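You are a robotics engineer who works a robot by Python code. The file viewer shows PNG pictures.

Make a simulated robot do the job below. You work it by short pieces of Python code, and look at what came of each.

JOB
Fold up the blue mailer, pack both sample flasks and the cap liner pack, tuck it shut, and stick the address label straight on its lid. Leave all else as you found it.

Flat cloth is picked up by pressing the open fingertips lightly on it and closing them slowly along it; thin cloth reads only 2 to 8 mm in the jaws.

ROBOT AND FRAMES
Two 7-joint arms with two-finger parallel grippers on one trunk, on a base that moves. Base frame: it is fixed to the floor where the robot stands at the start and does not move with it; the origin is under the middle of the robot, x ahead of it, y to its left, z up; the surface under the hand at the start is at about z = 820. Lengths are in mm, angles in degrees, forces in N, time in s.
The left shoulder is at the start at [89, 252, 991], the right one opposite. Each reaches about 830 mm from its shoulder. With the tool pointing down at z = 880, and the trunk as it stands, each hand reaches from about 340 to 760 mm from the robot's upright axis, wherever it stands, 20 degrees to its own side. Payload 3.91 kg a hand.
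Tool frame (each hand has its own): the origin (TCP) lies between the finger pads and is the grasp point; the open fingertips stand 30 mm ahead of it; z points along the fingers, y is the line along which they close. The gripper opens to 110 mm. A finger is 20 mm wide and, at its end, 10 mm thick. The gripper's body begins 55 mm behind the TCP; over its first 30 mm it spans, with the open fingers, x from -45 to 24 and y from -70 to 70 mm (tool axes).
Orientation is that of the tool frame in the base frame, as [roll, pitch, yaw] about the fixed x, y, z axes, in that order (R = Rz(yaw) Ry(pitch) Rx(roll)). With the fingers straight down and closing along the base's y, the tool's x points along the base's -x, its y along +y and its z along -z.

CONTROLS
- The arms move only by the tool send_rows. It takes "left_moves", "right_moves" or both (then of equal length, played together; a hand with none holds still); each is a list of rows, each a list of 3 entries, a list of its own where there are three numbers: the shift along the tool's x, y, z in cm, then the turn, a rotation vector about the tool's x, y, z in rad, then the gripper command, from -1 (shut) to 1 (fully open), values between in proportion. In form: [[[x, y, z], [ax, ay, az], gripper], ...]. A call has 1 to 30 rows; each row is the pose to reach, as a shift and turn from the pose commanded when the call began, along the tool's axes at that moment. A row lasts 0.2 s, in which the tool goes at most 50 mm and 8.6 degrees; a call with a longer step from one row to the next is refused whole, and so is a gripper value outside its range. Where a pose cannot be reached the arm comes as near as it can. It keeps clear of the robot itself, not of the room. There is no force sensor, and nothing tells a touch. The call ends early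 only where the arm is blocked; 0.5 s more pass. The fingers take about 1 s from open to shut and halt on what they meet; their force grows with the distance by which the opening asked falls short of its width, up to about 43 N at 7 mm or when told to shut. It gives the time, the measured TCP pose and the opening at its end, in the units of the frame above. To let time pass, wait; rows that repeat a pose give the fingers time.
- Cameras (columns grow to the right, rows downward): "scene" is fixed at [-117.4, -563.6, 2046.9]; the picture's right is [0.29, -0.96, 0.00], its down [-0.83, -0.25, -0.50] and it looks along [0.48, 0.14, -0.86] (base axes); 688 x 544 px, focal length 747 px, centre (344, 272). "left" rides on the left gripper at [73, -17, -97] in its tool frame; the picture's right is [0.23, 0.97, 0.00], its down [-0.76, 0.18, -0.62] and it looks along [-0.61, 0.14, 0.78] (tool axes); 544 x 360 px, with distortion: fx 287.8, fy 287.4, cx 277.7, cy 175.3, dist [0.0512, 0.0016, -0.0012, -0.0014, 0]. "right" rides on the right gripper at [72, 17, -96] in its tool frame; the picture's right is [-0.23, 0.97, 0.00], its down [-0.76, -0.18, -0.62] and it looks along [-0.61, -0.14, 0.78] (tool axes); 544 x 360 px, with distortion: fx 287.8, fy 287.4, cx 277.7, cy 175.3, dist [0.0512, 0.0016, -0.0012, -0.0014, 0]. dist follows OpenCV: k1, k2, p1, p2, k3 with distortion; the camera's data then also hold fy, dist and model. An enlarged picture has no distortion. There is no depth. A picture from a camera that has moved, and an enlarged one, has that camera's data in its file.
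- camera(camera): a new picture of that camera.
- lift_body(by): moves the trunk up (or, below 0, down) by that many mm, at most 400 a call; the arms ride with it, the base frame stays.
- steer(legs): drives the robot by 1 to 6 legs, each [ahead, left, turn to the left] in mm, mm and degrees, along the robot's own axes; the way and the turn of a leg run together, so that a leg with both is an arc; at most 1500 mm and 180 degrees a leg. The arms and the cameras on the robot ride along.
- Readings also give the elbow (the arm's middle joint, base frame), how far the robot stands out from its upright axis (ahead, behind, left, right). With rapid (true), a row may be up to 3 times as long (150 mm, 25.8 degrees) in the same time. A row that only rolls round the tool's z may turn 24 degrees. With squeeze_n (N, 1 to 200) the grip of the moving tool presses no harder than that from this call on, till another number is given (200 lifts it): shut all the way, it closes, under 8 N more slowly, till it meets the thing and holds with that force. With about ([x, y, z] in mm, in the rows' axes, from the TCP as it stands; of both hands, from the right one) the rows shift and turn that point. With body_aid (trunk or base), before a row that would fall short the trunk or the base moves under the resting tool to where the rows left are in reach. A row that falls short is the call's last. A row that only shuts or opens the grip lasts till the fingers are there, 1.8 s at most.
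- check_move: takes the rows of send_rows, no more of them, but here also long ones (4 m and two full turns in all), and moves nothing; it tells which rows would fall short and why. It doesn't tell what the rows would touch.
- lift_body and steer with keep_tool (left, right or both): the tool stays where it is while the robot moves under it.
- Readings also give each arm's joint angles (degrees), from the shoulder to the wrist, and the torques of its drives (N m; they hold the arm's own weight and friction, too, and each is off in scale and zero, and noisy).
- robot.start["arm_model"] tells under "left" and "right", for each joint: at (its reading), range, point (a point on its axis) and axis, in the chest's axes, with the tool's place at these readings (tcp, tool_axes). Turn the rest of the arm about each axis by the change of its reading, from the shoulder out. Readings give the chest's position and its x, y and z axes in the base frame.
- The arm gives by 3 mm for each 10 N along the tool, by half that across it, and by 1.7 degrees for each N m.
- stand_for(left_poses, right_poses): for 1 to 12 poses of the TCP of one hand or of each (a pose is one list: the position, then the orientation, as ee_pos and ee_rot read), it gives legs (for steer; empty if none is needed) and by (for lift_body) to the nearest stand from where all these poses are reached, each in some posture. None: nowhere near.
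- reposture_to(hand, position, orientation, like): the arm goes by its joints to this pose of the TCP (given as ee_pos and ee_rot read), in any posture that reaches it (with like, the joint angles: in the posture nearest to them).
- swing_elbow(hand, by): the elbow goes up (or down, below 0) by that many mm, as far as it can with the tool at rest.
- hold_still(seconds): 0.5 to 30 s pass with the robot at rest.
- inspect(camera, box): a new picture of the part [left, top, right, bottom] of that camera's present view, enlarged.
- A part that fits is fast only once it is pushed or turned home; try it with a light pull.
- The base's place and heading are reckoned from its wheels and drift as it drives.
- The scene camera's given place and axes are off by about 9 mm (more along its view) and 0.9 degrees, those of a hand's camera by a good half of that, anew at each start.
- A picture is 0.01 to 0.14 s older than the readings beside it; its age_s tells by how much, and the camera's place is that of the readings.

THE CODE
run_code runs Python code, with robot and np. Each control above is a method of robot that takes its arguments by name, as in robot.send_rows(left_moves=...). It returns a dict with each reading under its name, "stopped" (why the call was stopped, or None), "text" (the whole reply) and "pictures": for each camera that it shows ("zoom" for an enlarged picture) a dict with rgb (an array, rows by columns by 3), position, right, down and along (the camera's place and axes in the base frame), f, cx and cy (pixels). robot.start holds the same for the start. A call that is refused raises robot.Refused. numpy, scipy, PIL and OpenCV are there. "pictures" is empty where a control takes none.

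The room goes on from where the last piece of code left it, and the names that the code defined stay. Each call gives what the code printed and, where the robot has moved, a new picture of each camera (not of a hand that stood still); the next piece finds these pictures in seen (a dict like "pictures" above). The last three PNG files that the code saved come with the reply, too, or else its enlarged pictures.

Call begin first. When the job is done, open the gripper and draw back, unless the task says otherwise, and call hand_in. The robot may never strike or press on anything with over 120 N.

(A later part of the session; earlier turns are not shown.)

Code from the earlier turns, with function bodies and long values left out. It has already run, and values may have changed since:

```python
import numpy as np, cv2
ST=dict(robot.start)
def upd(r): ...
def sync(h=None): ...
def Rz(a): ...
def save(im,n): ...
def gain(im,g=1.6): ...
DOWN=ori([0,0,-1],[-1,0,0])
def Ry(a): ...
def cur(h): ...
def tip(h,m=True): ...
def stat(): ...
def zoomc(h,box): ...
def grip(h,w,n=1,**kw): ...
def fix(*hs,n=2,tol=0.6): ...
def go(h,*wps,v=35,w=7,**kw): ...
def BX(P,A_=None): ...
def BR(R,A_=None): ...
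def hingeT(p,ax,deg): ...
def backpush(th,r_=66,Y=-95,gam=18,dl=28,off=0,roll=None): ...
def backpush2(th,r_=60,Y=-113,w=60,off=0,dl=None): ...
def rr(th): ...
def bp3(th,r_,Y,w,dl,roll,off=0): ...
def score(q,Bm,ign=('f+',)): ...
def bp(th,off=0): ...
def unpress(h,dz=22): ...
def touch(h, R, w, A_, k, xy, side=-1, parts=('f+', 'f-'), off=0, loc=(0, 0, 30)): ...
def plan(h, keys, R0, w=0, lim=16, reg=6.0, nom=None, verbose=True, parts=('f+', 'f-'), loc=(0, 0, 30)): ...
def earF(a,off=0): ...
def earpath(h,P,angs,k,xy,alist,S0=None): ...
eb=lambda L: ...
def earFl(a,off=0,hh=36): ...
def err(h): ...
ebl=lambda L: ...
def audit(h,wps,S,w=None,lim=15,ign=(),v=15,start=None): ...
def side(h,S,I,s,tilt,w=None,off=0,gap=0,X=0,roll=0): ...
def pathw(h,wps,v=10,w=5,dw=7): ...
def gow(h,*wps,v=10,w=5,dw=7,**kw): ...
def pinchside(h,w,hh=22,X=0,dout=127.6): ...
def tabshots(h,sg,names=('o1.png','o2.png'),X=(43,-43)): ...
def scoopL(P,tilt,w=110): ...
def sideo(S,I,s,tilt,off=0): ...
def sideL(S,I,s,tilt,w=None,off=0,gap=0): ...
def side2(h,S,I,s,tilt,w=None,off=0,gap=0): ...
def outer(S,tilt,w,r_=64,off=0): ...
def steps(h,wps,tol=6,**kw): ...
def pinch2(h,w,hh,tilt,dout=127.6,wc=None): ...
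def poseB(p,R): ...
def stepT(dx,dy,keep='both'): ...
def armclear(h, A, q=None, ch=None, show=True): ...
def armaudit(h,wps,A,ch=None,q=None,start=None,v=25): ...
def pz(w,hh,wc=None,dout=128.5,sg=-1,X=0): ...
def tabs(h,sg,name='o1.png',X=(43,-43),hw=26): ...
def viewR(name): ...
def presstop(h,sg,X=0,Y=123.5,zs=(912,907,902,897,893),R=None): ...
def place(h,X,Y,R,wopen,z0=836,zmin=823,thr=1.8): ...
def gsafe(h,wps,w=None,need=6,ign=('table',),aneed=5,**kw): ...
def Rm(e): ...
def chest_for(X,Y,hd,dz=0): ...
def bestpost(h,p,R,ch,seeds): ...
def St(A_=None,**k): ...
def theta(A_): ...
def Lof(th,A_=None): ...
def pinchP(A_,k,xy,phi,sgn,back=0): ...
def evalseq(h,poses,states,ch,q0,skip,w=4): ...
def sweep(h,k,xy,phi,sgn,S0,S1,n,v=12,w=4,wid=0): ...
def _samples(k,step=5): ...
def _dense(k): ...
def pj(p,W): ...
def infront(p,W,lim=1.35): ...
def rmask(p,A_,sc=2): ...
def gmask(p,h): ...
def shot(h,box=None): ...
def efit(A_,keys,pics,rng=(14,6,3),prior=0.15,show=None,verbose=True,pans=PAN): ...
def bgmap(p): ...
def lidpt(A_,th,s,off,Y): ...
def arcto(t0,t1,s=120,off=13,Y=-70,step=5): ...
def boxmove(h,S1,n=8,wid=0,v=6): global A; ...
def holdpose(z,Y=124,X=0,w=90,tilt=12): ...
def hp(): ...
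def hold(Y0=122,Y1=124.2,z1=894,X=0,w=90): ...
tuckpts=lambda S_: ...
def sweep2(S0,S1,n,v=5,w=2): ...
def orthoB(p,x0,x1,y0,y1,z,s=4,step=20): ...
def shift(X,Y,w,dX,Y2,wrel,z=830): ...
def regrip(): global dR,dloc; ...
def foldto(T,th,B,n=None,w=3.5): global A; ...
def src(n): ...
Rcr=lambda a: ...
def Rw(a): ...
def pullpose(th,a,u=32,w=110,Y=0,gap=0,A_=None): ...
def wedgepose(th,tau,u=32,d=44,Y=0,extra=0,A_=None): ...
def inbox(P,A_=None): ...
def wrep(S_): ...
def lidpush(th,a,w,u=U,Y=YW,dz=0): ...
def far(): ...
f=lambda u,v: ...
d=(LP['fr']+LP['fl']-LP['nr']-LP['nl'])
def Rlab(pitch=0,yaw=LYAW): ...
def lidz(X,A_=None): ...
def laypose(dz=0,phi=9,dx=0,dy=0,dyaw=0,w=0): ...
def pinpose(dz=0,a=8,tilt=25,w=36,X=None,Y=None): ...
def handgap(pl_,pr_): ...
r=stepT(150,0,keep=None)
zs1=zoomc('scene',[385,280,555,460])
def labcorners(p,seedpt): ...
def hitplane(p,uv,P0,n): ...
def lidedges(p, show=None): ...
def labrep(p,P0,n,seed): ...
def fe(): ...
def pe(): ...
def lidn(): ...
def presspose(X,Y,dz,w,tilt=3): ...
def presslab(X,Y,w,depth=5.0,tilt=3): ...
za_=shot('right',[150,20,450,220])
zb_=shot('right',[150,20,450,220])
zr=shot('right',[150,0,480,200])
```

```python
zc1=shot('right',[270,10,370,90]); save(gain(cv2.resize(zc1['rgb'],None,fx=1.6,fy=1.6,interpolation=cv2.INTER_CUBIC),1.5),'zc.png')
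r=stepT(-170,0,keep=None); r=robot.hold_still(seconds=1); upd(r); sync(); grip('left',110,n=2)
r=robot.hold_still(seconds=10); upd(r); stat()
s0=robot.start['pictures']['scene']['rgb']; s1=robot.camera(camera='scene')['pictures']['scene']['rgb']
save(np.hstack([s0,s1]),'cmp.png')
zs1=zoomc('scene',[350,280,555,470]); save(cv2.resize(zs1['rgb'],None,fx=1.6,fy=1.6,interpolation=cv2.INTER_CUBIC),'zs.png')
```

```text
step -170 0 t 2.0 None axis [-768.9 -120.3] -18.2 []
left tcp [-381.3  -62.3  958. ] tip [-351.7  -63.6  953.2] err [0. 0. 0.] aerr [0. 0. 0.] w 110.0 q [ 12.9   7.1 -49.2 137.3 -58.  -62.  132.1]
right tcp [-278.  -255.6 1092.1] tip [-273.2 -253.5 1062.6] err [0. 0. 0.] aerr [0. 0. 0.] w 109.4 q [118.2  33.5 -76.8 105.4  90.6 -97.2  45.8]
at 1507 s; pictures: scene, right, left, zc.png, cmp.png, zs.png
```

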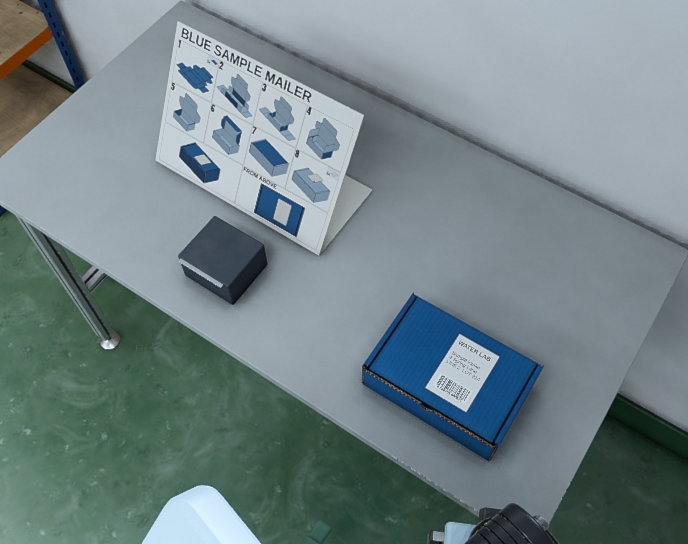

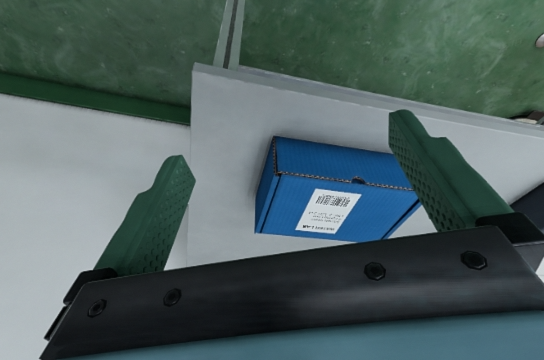

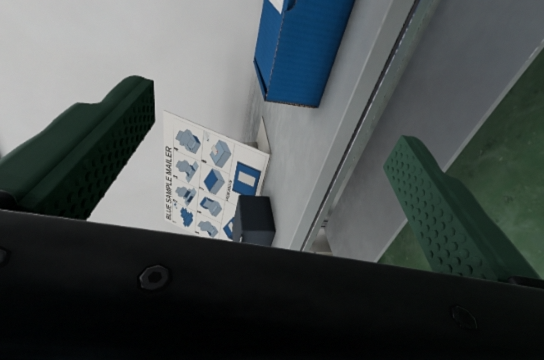

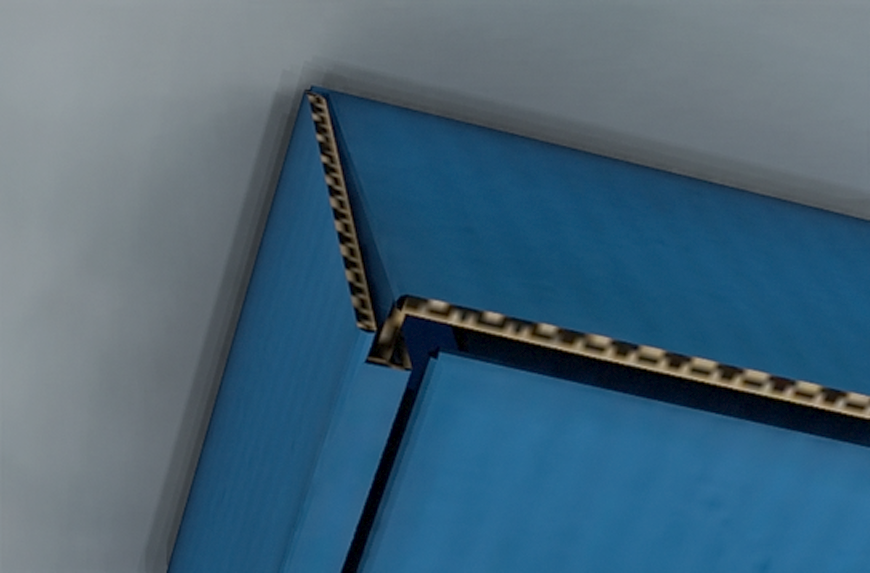

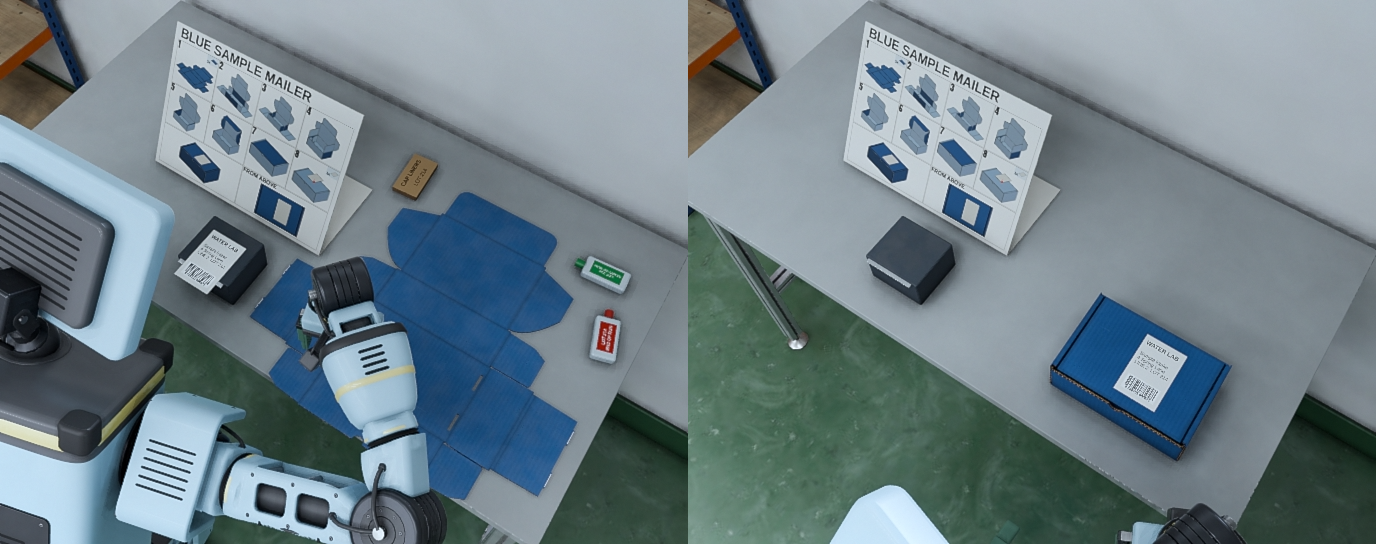

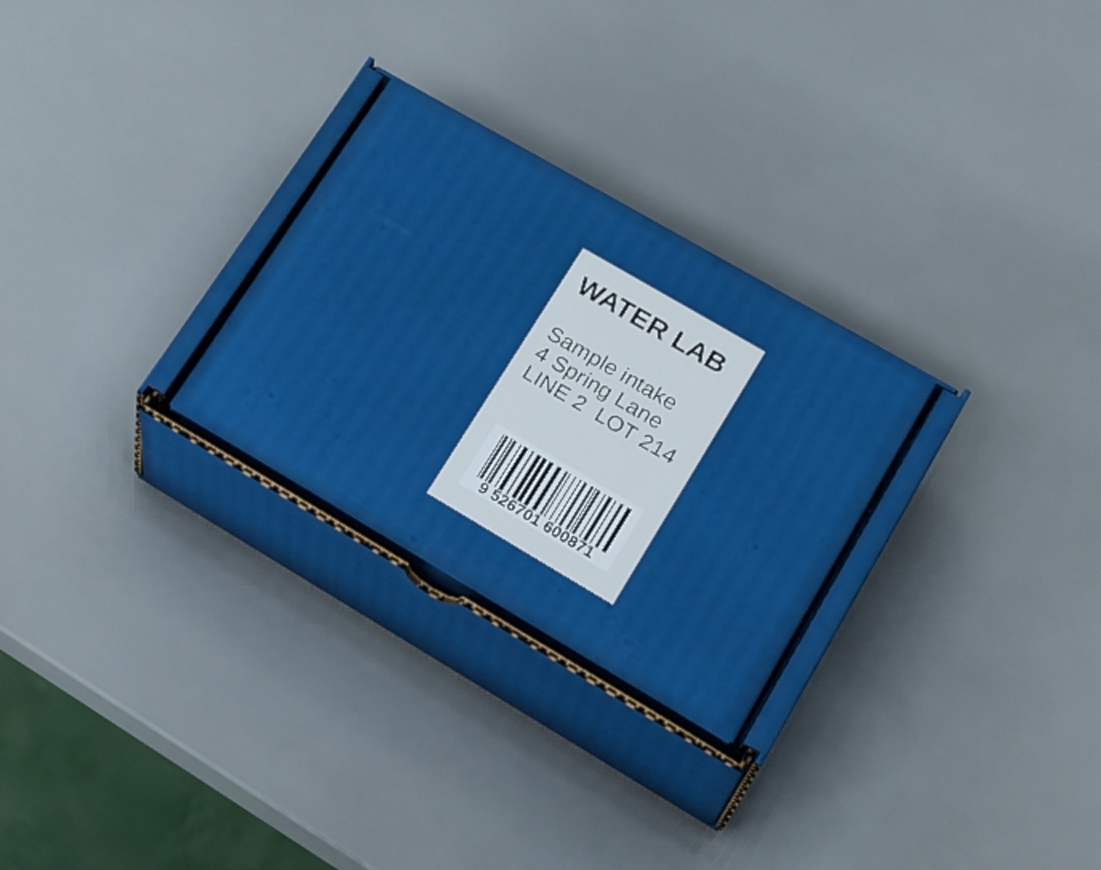

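Request:
hand_in()

```text
Handed in.
```

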